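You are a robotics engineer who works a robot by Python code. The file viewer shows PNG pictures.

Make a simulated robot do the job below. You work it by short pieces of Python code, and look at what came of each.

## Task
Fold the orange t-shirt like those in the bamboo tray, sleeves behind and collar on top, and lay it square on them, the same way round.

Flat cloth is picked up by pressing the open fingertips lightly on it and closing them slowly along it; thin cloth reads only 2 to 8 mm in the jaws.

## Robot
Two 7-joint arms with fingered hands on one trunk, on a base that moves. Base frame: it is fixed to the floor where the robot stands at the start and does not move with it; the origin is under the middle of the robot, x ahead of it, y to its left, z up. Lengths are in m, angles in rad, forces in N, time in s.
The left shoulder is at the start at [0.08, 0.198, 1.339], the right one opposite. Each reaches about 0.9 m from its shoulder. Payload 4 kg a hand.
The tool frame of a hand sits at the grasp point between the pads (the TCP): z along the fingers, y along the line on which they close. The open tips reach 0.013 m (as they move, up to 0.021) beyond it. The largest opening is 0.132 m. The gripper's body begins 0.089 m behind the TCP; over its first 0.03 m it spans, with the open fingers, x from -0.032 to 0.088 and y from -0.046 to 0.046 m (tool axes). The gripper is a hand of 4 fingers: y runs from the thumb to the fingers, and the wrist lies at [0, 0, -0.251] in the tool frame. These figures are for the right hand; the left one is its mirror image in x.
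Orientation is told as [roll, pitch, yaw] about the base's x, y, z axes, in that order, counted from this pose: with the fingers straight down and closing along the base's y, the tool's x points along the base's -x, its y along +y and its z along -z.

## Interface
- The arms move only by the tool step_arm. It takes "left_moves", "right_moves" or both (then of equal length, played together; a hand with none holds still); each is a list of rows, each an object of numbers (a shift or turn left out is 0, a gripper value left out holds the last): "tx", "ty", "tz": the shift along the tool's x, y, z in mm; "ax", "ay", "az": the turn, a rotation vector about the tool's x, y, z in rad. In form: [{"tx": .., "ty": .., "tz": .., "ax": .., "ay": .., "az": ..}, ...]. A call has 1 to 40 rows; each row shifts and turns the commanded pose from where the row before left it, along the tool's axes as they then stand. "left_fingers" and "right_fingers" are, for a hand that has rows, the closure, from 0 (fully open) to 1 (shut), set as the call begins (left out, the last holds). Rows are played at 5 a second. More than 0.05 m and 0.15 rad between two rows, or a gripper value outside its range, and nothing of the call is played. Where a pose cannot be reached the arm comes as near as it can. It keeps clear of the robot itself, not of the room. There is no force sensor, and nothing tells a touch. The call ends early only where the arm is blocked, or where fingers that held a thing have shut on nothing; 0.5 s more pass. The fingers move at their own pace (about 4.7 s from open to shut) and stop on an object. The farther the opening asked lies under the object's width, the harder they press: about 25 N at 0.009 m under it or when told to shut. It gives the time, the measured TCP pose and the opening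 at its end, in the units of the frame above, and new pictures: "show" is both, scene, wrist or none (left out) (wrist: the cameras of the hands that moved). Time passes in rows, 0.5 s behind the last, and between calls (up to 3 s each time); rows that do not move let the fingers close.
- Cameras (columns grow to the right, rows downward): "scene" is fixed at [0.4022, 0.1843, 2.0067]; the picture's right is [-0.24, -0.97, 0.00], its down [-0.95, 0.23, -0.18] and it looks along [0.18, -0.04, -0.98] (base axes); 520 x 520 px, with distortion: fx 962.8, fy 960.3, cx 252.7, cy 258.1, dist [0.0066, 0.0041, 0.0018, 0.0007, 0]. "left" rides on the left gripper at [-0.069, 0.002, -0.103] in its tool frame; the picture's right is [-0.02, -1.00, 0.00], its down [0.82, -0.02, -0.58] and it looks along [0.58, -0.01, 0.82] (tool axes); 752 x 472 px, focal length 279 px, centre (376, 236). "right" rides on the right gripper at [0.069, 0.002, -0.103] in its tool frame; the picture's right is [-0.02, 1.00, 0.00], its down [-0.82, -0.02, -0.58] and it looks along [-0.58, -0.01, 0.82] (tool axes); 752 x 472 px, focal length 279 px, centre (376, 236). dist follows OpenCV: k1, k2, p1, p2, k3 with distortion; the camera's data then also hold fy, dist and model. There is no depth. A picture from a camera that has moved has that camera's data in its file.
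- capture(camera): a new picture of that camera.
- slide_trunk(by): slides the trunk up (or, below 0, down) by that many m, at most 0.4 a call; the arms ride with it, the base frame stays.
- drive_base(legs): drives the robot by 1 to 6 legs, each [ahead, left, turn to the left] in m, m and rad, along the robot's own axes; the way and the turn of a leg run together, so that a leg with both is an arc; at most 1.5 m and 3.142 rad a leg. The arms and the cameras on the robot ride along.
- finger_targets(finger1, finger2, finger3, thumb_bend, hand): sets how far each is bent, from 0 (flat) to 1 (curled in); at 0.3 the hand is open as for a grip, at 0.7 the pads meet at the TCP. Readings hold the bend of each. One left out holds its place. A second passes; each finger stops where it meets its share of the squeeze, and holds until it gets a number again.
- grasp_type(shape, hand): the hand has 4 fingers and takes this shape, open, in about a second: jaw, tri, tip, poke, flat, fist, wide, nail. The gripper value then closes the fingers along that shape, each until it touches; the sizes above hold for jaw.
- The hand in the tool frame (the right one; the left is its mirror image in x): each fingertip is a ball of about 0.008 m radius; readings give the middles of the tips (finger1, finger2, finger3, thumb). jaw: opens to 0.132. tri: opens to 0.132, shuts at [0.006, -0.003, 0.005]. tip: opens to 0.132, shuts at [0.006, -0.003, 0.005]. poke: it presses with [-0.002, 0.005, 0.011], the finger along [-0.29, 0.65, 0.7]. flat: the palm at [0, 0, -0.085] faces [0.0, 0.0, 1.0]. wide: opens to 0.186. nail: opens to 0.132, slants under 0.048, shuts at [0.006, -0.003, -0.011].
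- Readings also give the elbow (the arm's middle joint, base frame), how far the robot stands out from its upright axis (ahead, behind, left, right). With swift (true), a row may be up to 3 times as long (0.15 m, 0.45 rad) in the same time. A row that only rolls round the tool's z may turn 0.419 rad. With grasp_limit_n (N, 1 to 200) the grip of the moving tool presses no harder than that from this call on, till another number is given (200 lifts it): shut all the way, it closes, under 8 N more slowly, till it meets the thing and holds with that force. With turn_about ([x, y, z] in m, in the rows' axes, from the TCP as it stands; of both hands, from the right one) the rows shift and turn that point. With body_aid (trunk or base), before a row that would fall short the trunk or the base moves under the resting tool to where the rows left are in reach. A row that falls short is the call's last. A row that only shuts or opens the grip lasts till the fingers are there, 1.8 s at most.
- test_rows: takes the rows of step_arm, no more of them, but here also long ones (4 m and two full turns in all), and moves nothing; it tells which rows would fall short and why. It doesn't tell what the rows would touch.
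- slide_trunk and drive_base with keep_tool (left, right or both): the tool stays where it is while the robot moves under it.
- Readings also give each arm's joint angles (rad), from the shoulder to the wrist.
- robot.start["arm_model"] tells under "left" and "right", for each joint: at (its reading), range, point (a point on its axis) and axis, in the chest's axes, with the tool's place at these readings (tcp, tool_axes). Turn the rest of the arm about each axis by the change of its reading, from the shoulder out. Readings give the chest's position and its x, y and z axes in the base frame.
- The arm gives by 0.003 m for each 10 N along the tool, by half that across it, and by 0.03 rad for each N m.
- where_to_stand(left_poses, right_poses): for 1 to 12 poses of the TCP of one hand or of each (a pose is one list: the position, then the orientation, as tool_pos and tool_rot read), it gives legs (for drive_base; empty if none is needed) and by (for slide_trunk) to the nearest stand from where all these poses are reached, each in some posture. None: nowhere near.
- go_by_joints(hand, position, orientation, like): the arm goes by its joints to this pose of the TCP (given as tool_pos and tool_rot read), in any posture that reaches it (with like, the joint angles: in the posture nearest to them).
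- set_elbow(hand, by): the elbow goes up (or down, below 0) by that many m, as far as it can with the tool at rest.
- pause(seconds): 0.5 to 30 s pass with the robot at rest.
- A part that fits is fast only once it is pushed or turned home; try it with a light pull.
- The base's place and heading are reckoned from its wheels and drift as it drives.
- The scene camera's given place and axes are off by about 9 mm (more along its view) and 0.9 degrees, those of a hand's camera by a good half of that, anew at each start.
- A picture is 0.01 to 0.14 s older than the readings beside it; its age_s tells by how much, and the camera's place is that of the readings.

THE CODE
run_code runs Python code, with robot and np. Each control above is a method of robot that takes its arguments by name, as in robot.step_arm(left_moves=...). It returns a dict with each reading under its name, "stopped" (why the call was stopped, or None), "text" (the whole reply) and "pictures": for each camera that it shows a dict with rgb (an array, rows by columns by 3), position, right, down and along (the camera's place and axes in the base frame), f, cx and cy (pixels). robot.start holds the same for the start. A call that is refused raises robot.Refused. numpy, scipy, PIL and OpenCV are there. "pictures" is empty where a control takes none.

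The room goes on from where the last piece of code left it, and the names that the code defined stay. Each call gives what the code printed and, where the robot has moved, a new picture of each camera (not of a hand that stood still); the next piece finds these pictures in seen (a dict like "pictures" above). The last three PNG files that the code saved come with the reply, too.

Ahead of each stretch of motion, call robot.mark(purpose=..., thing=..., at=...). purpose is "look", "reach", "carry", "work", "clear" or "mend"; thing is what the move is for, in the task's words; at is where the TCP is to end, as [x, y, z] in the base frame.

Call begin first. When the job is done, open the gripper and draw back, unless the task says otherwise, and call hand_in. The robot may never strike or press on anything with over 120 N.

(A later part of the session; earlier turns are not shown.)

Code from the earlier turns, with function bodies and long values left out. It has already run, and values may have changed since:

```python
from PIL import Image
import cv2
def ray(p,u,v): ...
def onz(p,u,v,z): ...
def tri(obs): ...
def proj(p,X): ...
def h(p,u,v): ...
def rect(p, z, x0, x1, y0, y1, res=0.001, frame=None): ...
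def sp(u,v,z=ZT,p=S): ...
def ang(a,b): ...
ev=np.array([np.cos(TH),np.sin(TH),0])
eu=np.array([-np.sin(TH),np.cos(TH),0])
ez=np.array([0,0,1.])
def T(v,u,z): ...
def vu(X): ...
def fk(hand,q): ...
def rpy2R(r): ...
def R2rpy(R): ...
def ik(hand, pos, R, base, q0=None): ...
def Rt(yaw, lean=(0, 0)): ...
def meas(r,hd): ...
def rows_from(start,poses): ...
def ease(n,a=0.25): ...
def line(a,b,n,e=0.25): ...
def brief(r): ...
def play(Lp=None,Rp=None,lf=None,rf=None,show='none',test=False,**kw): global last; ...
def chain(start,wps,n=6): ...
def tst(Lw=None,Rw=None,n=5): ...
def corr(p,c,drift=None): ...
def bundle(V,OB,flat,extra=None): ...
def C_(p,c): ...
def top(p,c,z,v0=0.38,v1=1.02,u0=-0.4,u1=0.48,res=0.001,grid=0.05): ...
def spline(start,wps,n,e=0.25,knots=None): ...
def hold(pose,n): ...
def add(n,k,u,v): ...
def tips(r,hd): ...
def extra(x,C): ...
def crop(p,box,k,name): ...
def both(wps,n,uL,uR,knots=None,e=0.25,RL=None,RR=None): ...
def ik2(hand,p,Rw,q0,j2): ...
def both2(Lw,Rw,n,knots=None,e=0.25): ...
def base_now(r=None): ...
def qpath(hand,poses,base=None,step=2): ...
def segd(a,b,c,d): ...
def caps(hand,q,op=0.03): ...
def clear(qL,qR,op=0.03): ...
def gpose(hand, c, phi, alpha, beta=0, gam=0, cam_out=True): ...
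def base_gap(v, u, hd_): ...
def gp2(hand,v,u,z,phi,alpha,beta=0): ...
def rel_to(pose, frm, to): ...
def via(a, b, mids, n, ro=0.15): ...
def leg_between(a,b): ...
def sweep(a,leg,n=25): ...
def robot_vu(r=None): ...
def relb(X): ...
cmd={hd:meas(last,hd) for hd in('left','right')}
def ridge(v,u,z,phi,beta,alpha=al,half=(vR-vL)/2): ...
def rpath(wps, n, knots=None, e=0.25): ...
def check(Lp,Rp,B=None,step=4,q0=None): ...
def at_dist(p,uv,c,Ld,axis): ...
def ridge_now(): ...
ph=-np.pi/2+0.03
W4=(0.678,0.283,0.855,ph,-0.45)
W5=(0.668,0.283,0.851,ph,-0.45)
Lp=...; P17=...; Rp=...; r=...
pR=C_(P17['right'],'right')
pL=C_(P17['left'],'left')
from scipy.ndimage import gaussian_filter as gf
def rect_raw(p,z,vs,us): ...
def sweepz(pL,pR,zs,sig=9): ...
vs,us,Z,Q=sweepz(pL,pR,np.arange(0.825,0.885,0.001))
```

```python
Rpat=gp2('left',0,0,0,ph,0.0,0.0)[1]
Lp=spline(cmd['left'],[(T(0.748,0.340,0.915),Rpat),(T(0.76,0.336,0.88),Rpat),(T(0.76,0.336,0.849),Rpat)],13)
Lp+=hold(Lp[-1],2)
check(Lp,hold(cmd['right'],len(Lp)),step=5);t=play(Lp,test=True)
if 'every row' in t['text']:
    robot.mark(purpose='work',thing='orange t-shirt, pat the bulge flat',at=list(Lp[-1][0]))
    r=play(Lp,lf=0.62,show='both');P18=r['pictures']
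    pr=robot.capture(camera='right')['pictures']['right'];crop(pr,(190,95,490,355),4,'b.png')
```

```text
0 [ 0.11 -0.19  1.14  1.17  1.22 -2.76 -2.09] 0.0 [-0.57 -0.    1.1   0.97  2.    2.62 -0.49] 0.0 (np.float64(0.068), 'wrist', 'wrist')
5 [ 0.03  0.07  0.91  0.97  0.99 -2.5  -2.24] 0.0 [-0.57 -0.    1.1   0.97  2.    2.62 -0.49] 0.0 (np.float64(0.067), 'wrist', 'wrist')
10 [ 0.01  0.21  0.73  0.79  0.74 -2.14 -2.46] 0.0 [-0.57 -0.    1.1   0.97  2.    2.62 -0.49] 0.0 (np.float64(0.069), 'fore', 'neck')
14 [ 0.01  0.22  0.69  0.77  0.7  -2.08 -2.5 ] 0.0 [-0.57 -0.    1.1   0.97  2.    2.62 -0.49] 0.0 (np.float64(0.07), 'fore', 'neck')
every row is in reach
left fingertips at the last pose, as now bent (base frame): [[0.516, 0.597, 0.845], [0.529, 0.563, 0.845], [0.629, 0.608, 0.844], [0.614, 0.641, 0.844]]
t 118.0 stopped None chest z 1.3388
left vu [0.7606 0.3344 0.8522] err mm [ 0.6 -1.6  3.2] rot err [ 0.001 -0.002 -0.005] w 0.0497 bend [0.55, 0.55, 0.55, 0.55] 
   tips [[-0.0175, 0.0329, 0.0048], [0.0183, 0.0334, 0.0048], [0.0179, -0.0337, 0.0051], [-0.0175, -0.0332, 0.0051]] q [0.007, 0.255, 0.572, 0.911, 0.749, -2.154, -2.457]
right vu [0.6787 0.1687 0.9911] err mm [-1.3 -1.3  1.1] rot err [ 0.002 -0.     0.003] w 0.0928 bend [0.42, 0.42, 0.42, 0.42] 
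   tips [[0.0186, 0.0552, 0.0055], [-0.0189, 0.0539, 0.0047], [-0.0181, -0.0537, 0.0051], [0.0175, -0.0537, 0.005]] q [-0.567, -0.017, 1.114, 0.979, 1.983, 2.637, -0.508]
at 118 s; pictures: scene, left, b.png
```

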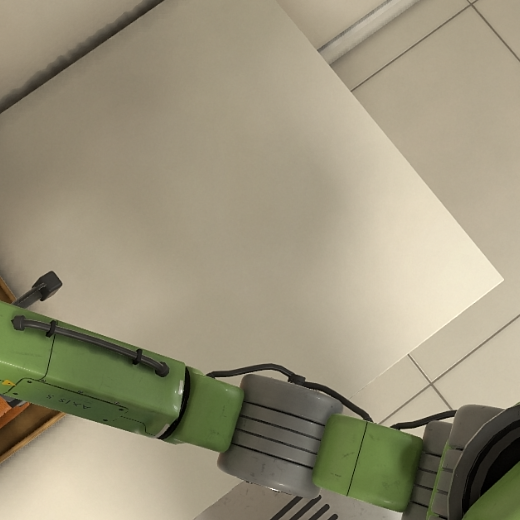

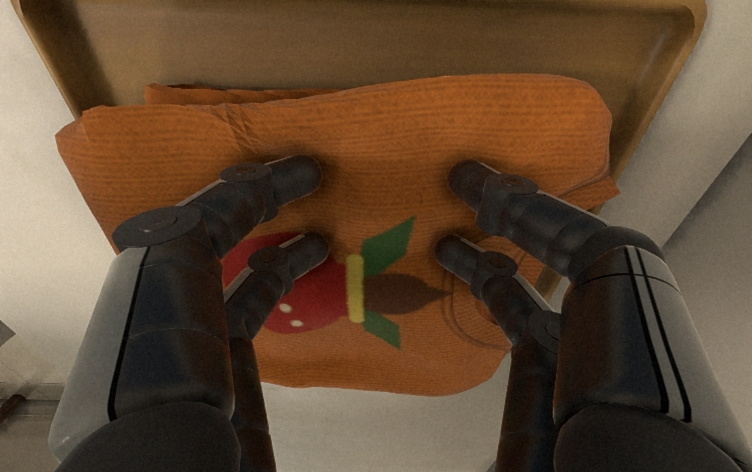

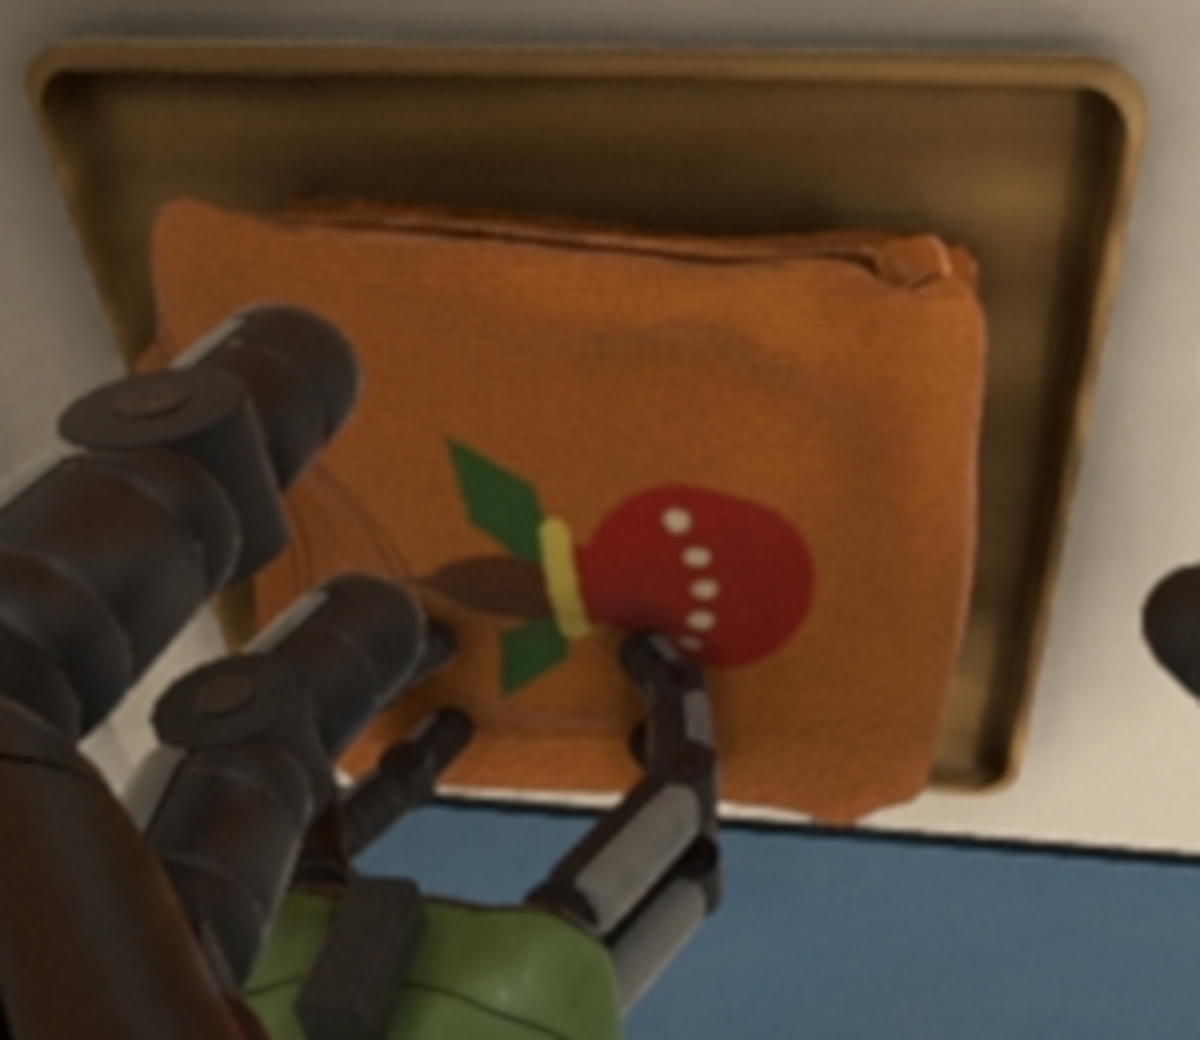

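```python
Lp=spline(cmd['left'],[(T(0.76,0.336,0.89),Rpat),(T(0.745,0.375,1.0),gp2('left',0,0,0,ph,0.0,-0.1)[1])],11)
t=play(Lp,test=True)
if 'every row' in t['text']:
    robot.mark(purpose='clear',thing='orange t-shirt',at=list(Lp[-1][0]))
    r=play(Lp[:3],show='none') if False else None
    r=play(Lp,lf=0.3,show='both');P19=dict(r['pictures'])
    P19['right']=robot.capture(camera='right')['pictures']['right']
    pR=C_(P19['right'],'right');pL=C_(P19['left'],'left')
    vs,us,Z,Q=sweepz(pL,pR,np.arange(0.828,0.872,0.001))
    print('u   ',' '.join(f'{u*1000:7.0f}' for u in us[20::15]))
    for i in range(20,len(vs)-10,15): print(f'{vs[i]:.3f}',' '.join(f'{(Z[i,j]-0.824)*1000:3.0f}/{Q[i,j]:.1f}' for j in range(20,len(us),15)))
    top(P19['left'],'left',0.846,0.6,0.94,0.13,0.44,0.0004,0.02).save('a.png');crop(P19['right'],(190,95,490,315),4.5,'b.png')
```

```text
every row is in reach
left fingertips at the last pose, as now bent (base frame): [[0.507, 0.636, 0.992], [0.522, 0.603, 0.992], [0.581, 0.63, 0.999], [0.567, 0.663, 0.999]]
t 121.8 stopped None chest z 1.3388
left vu [0.7453 0.3741 1.0011] err mm [ 0.3 -0.9  1.1] rot err [-0.005  0.004 -0.006] w 0.0945 bend [0.42, 0.42, 0.42, 0.41] 
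   tips [[-0.0179, 0.0539, 0.0052], [0.0179, 0.0549, 0.0046], [0.018, -0.0535, 0.0043], [-0.0194, -0.0539, 0.0054]] q [0.098, 0.07, 1.082, 0.927, 1.101, -2.623, -2.204]
right vu [0.6787 0.1691 0.9911] err mm [-1.3 -0.9  1.1] rot err [ 0.002 -0.     0.003] w 0.0928 bend [0.42, 0.42, 0.42, 0.42] 
   tips [[0.0186, 0.0552, 0.0055], [-0.0189, 0.0539, 0.0047], [-0.0181, -0.0537, 0.0051], [0.0175, -0.0537, 0.005]] q [-0.567, -0.017, 1.115, 0.979, 1.983, 2.637, -0.508]
u        390     375     360     345     330     315     300     285     270     255     240     225     210     195     180
0.860  36/0.2  20/0.2  14/0.1  15/0.2   9/0.2   5/0.4  11/0.1  20/0.1  19/0.2  20/0.4   4/0.3  38/0.5   5/0.6   4/0.4  34/0.0
0.845  22/0.4  22/0.4  37/0.0  11/0.1  11/0.5  13/0.5  15/0.2  20/0.0  20/0.3  20/0.3  17/0.2  17/0.5  10/0.5  10/0.3  11/0.2
0.830  19/0.4  21/0.4  35/0.1  34/0.2  14/0.2  16/0.2  14/0.0  14/0.1  26/0.2  24/0.1   9/0.1  25/0.2  46/0.4   4/0.3  12/0.4
0.815  17/0.8  17/0.6  35/0.3  34/0.5  34/0.5  33/0.3  19/0.1  19/0.2  22/0.2  23/0.1  22/0.1  46/0.3  45/0.3  40/0.4  14/0.4
0.800  17/0.9  17/0.8  35/0.1  35/0.6  34/0.8  34/0.6  28/0.4  28/0.3  23/0.3  23/0.3  38/0.2  39/0.2  40/0.6  40/0.6  13/0.4
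0.785  18/0.9  18/0.8  20/0.2  32/0.5  33/0.7  30/0.6  29/0.7  29/0.7  29/0.7  21/0.7  21/0.6  21/0.2  42/0.1  30/0.3  10/0.5
0.770  20/0.7  20/0.7  21/0.3  33/0.7  33/0.8  30/0.8  30/0.9  29/0.8  28/0.7  21/0.7  21/0.9  21/0.7  32/0.4  29/0.3   8/0.5
0.755  21/0.8  21/0.7  22/0.4  32/0.6  32/0.8  28/0.8  27/0.9  23/0.9  23/0.9  22/0.8  21/0.9  21/0.7  32/0.4  29/0.4   7/0.4
0.740  23/0.7  24/0.6  47/0.4  30/0.4  30/0.7  27/0.9  26/0.9  22/1.0  23/0.9  23/0.8  21/0.6  23/0.3  32/0.4  29/0.5  13/0.4
0.725  25/0.7  25/0.7  47/0.4  24/0.2  25/0.8  25/0.8  25/0.9  24/0.8  23/0.9  23/0.9  23/0.8  25/0.4  33/0.4  28/0.4  13/0.4
0.710  26/0.6  27/0.7  27/0.5  26/0.4  25/0.9  25/0.9  25/0.8  24/0.8  23/0.8  23/0.9  23/0.8  24/0.2  33/0.4  13/0.3  13/0.4
0.695  28/0.5  28/0.7  28/0.6  27/0.4  25/0.8  25/0.8  25/0.8  24/0.7  23/0.7  22/0.7  22/0.7  33/0.3  33/0.5  28/0.3   8/0.3
0.680  24/0.5  29/0.5  29/0.7  30/0.1  24/0.4  23/0.8  24/0.8  16/0.8  18/0.8  19/0.6  21/0.3  26/0.2  36/0.4  25/0.3   8/0.3
0.665  24/0.3  30/0.4  40/0.2  40/0.2  36/0.2  24/0.2  21/0.6  16/0.8  17/0.4  48/0.2  48/-0.0  48/0.2  46/0.2  11/0.2  40/0.2
0.650  10/0.2  16/0.3  38/0.3  38/0.4  37/0.2  27/0.1  14/0.4  13/0.8  12/0.4  12/-0.0  48/-0.0  48/0.2  19/0.3  18/0.3  18/0.5
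0.635   9/0.1   4/0.1   4/0.1  38/0.5  38/0.4  48/0.1  13/0.5  10/0.8  10/0.6  48/0.1  48/0.1  47/0.1  19/0.3  16/0.3  18/0.2
at 122 s; pictures: scene, left, a.png, b.png
```

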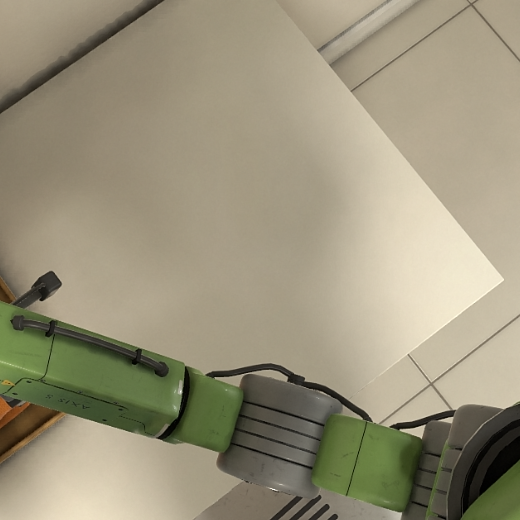

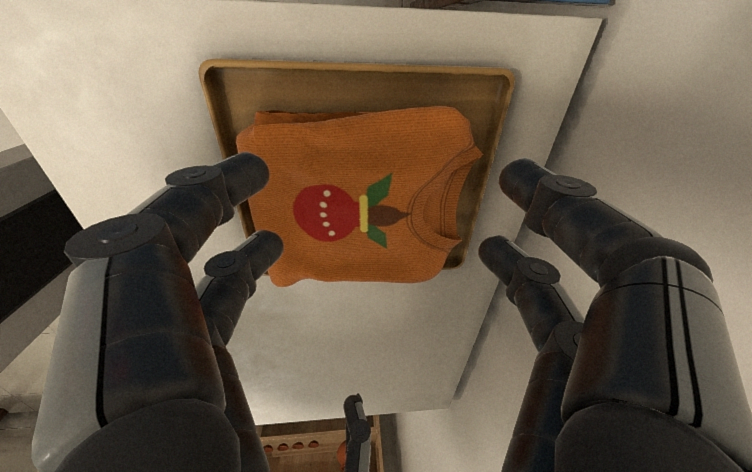

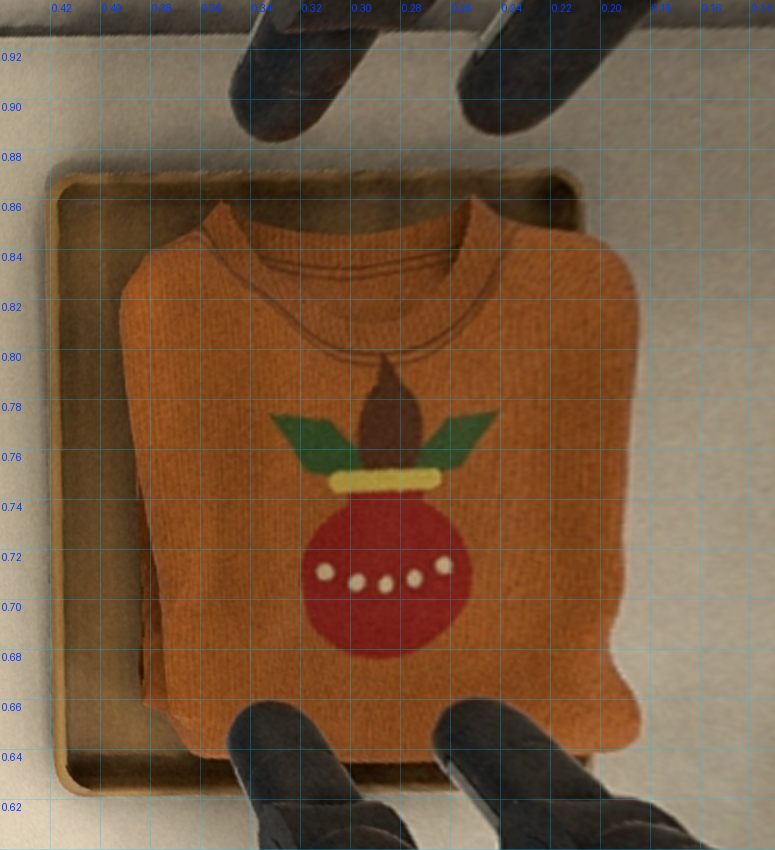

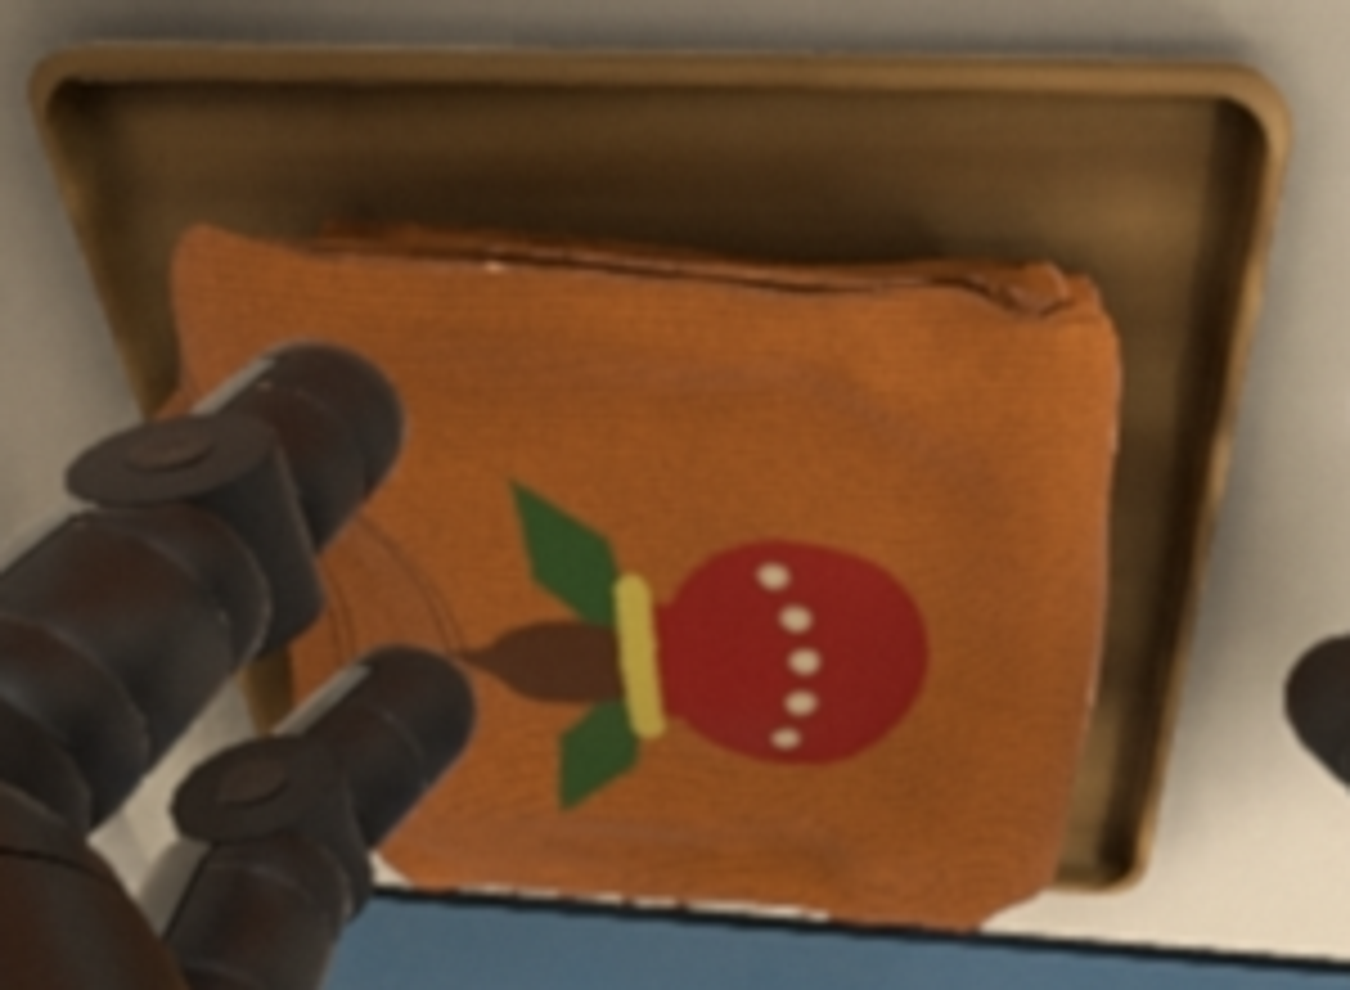

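```python
Lp=line(cmd['left'],(T(0.71,0.39,1.05),gp2('left',0,0,0,ph,0.0,-0.3)[1]),7)
Rp=line(cmd['right'],(T(0.69,0.05,1.02),gp2('right',0,0,0,ph,0.0,-0.2)[1]),7)
check(Lp,Rp,step=6);t=play(Lp,Rp,test=True)
if 'every row' in t['text']:
    robot.mark(purpose='clear',thing='orange t-shirt',at=list(Lp[-1][0]))
    r=play(Lp,Rp,lf=0,rf=0,show='both')
    crop(r['pictures']['right'],(220,140,500,340),4.5,'b.png')
```

```text
0 [ 0.1   0.05  1.08  0.96  1.09 -2.61 -2.21] 0.0 [-0.55 -0.03  1.12  0.99  1.98  2.64 -0.52] 0.0 (np.float64(0.091), 'fore', 'wrist')
6 [ 0.17 -0.17  1.17  1.3   1.21 -2.68 -2.19] 0.0 [-0.33 -0.34  1.35  1.17  1.96  2.64 -0.76] 0.0 (np.float64(0.21), 'wrist', 'wrist')
every row is in reach
left fingertips at the last pose, as now bent (base frame): [[0.453, 0.629, 1.03], [0.466, 0.596, 1.029], [0.562, 0.638, 1.061], [0.546, 0.672, 1.061]]
right fingertips at the last pose, as now bent (base frame): [[0.576, 0.273, 1.005], [0.562, 0.306, 1.005], [0.658, 0.35, 1.027], [0.673, 0.317, 1.026]]
t 123.8 stopped None chest z 1.342
left vu [0.711  0.3882 1.0504] err mm [ 1.  -1.8  0.4] rot err [ 0.001  0.004 -0.006] w 0.132 bend [0.29, 0.3, 0.3, 0.3] 
   tips [[-0.0175, 0.0735, 0.0057], [0.0178, 0.0744, 0.006], [0.0172, -0.0744, 0.0055], [-0.0191, -0.0742, 0.0053]] q [0.168, -0.225, 1.274, 1.211, 1.117, -2.581, -2.283]
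right vu [0.6896 0.0487 1.021 ] err mm [-0.4 -1.3  1. ] rot err [ 0.004 -0.001 -0.001] w 0.1313 bend [0.3, 0.3, 0.3, 0.3] 
   tips [[0.0178, 0.074, 0.0051], [-0.0178, 0.0744, 0.0051], [-0.0181, -0.0735, 0.0062], [0.0178, -0.0728, 0.0042]] q [-0.33, -0.33, 1.307, 1.218, 1.937, 2.672, -0.784]
at 124 s; pictures: scene, right, left, b.png
```

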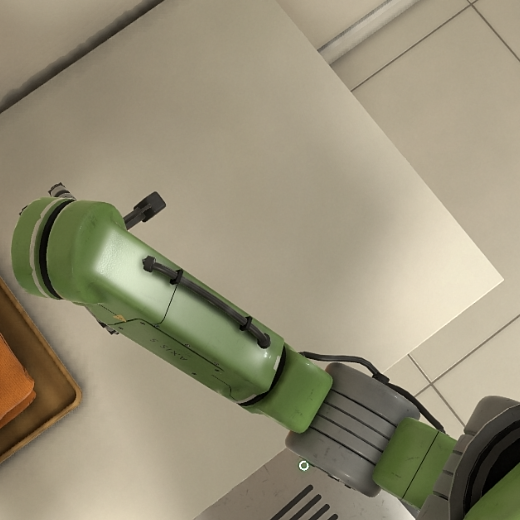

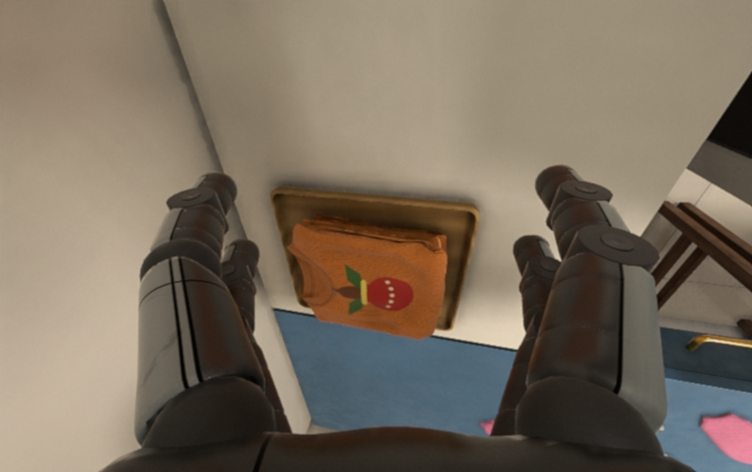

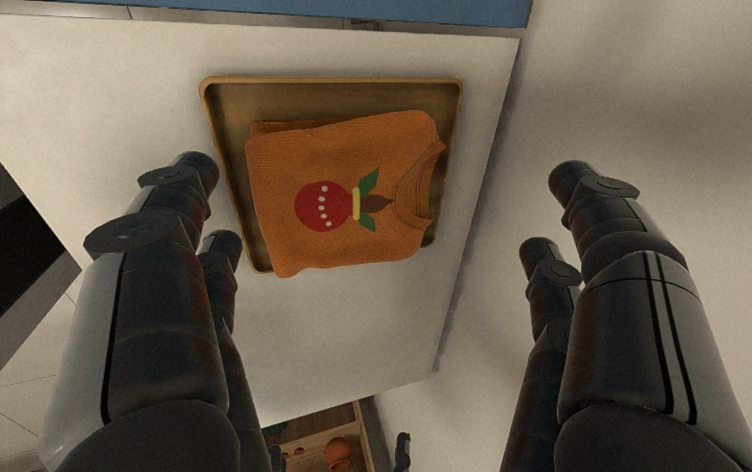

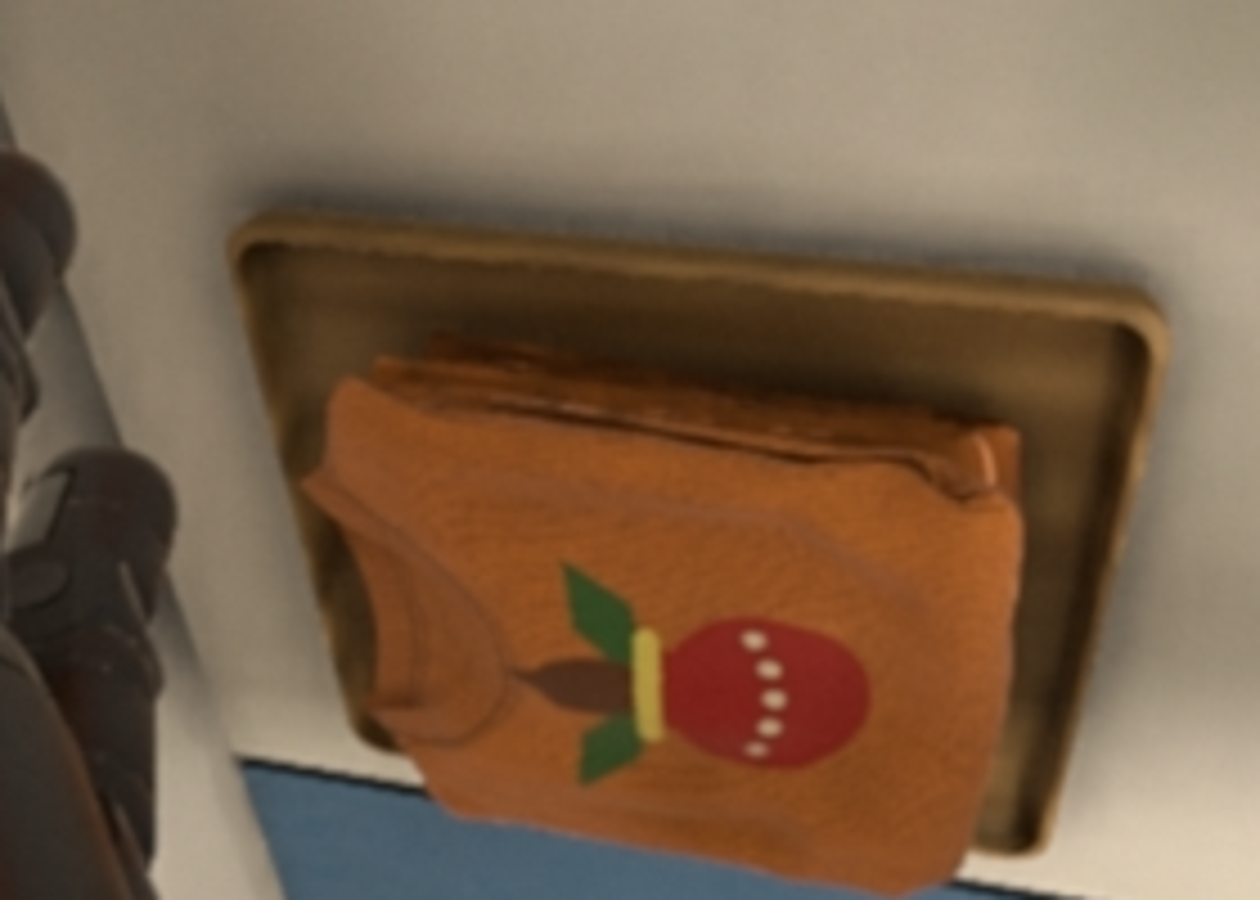

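Request:
hand_in()

```text
Handed in.
```

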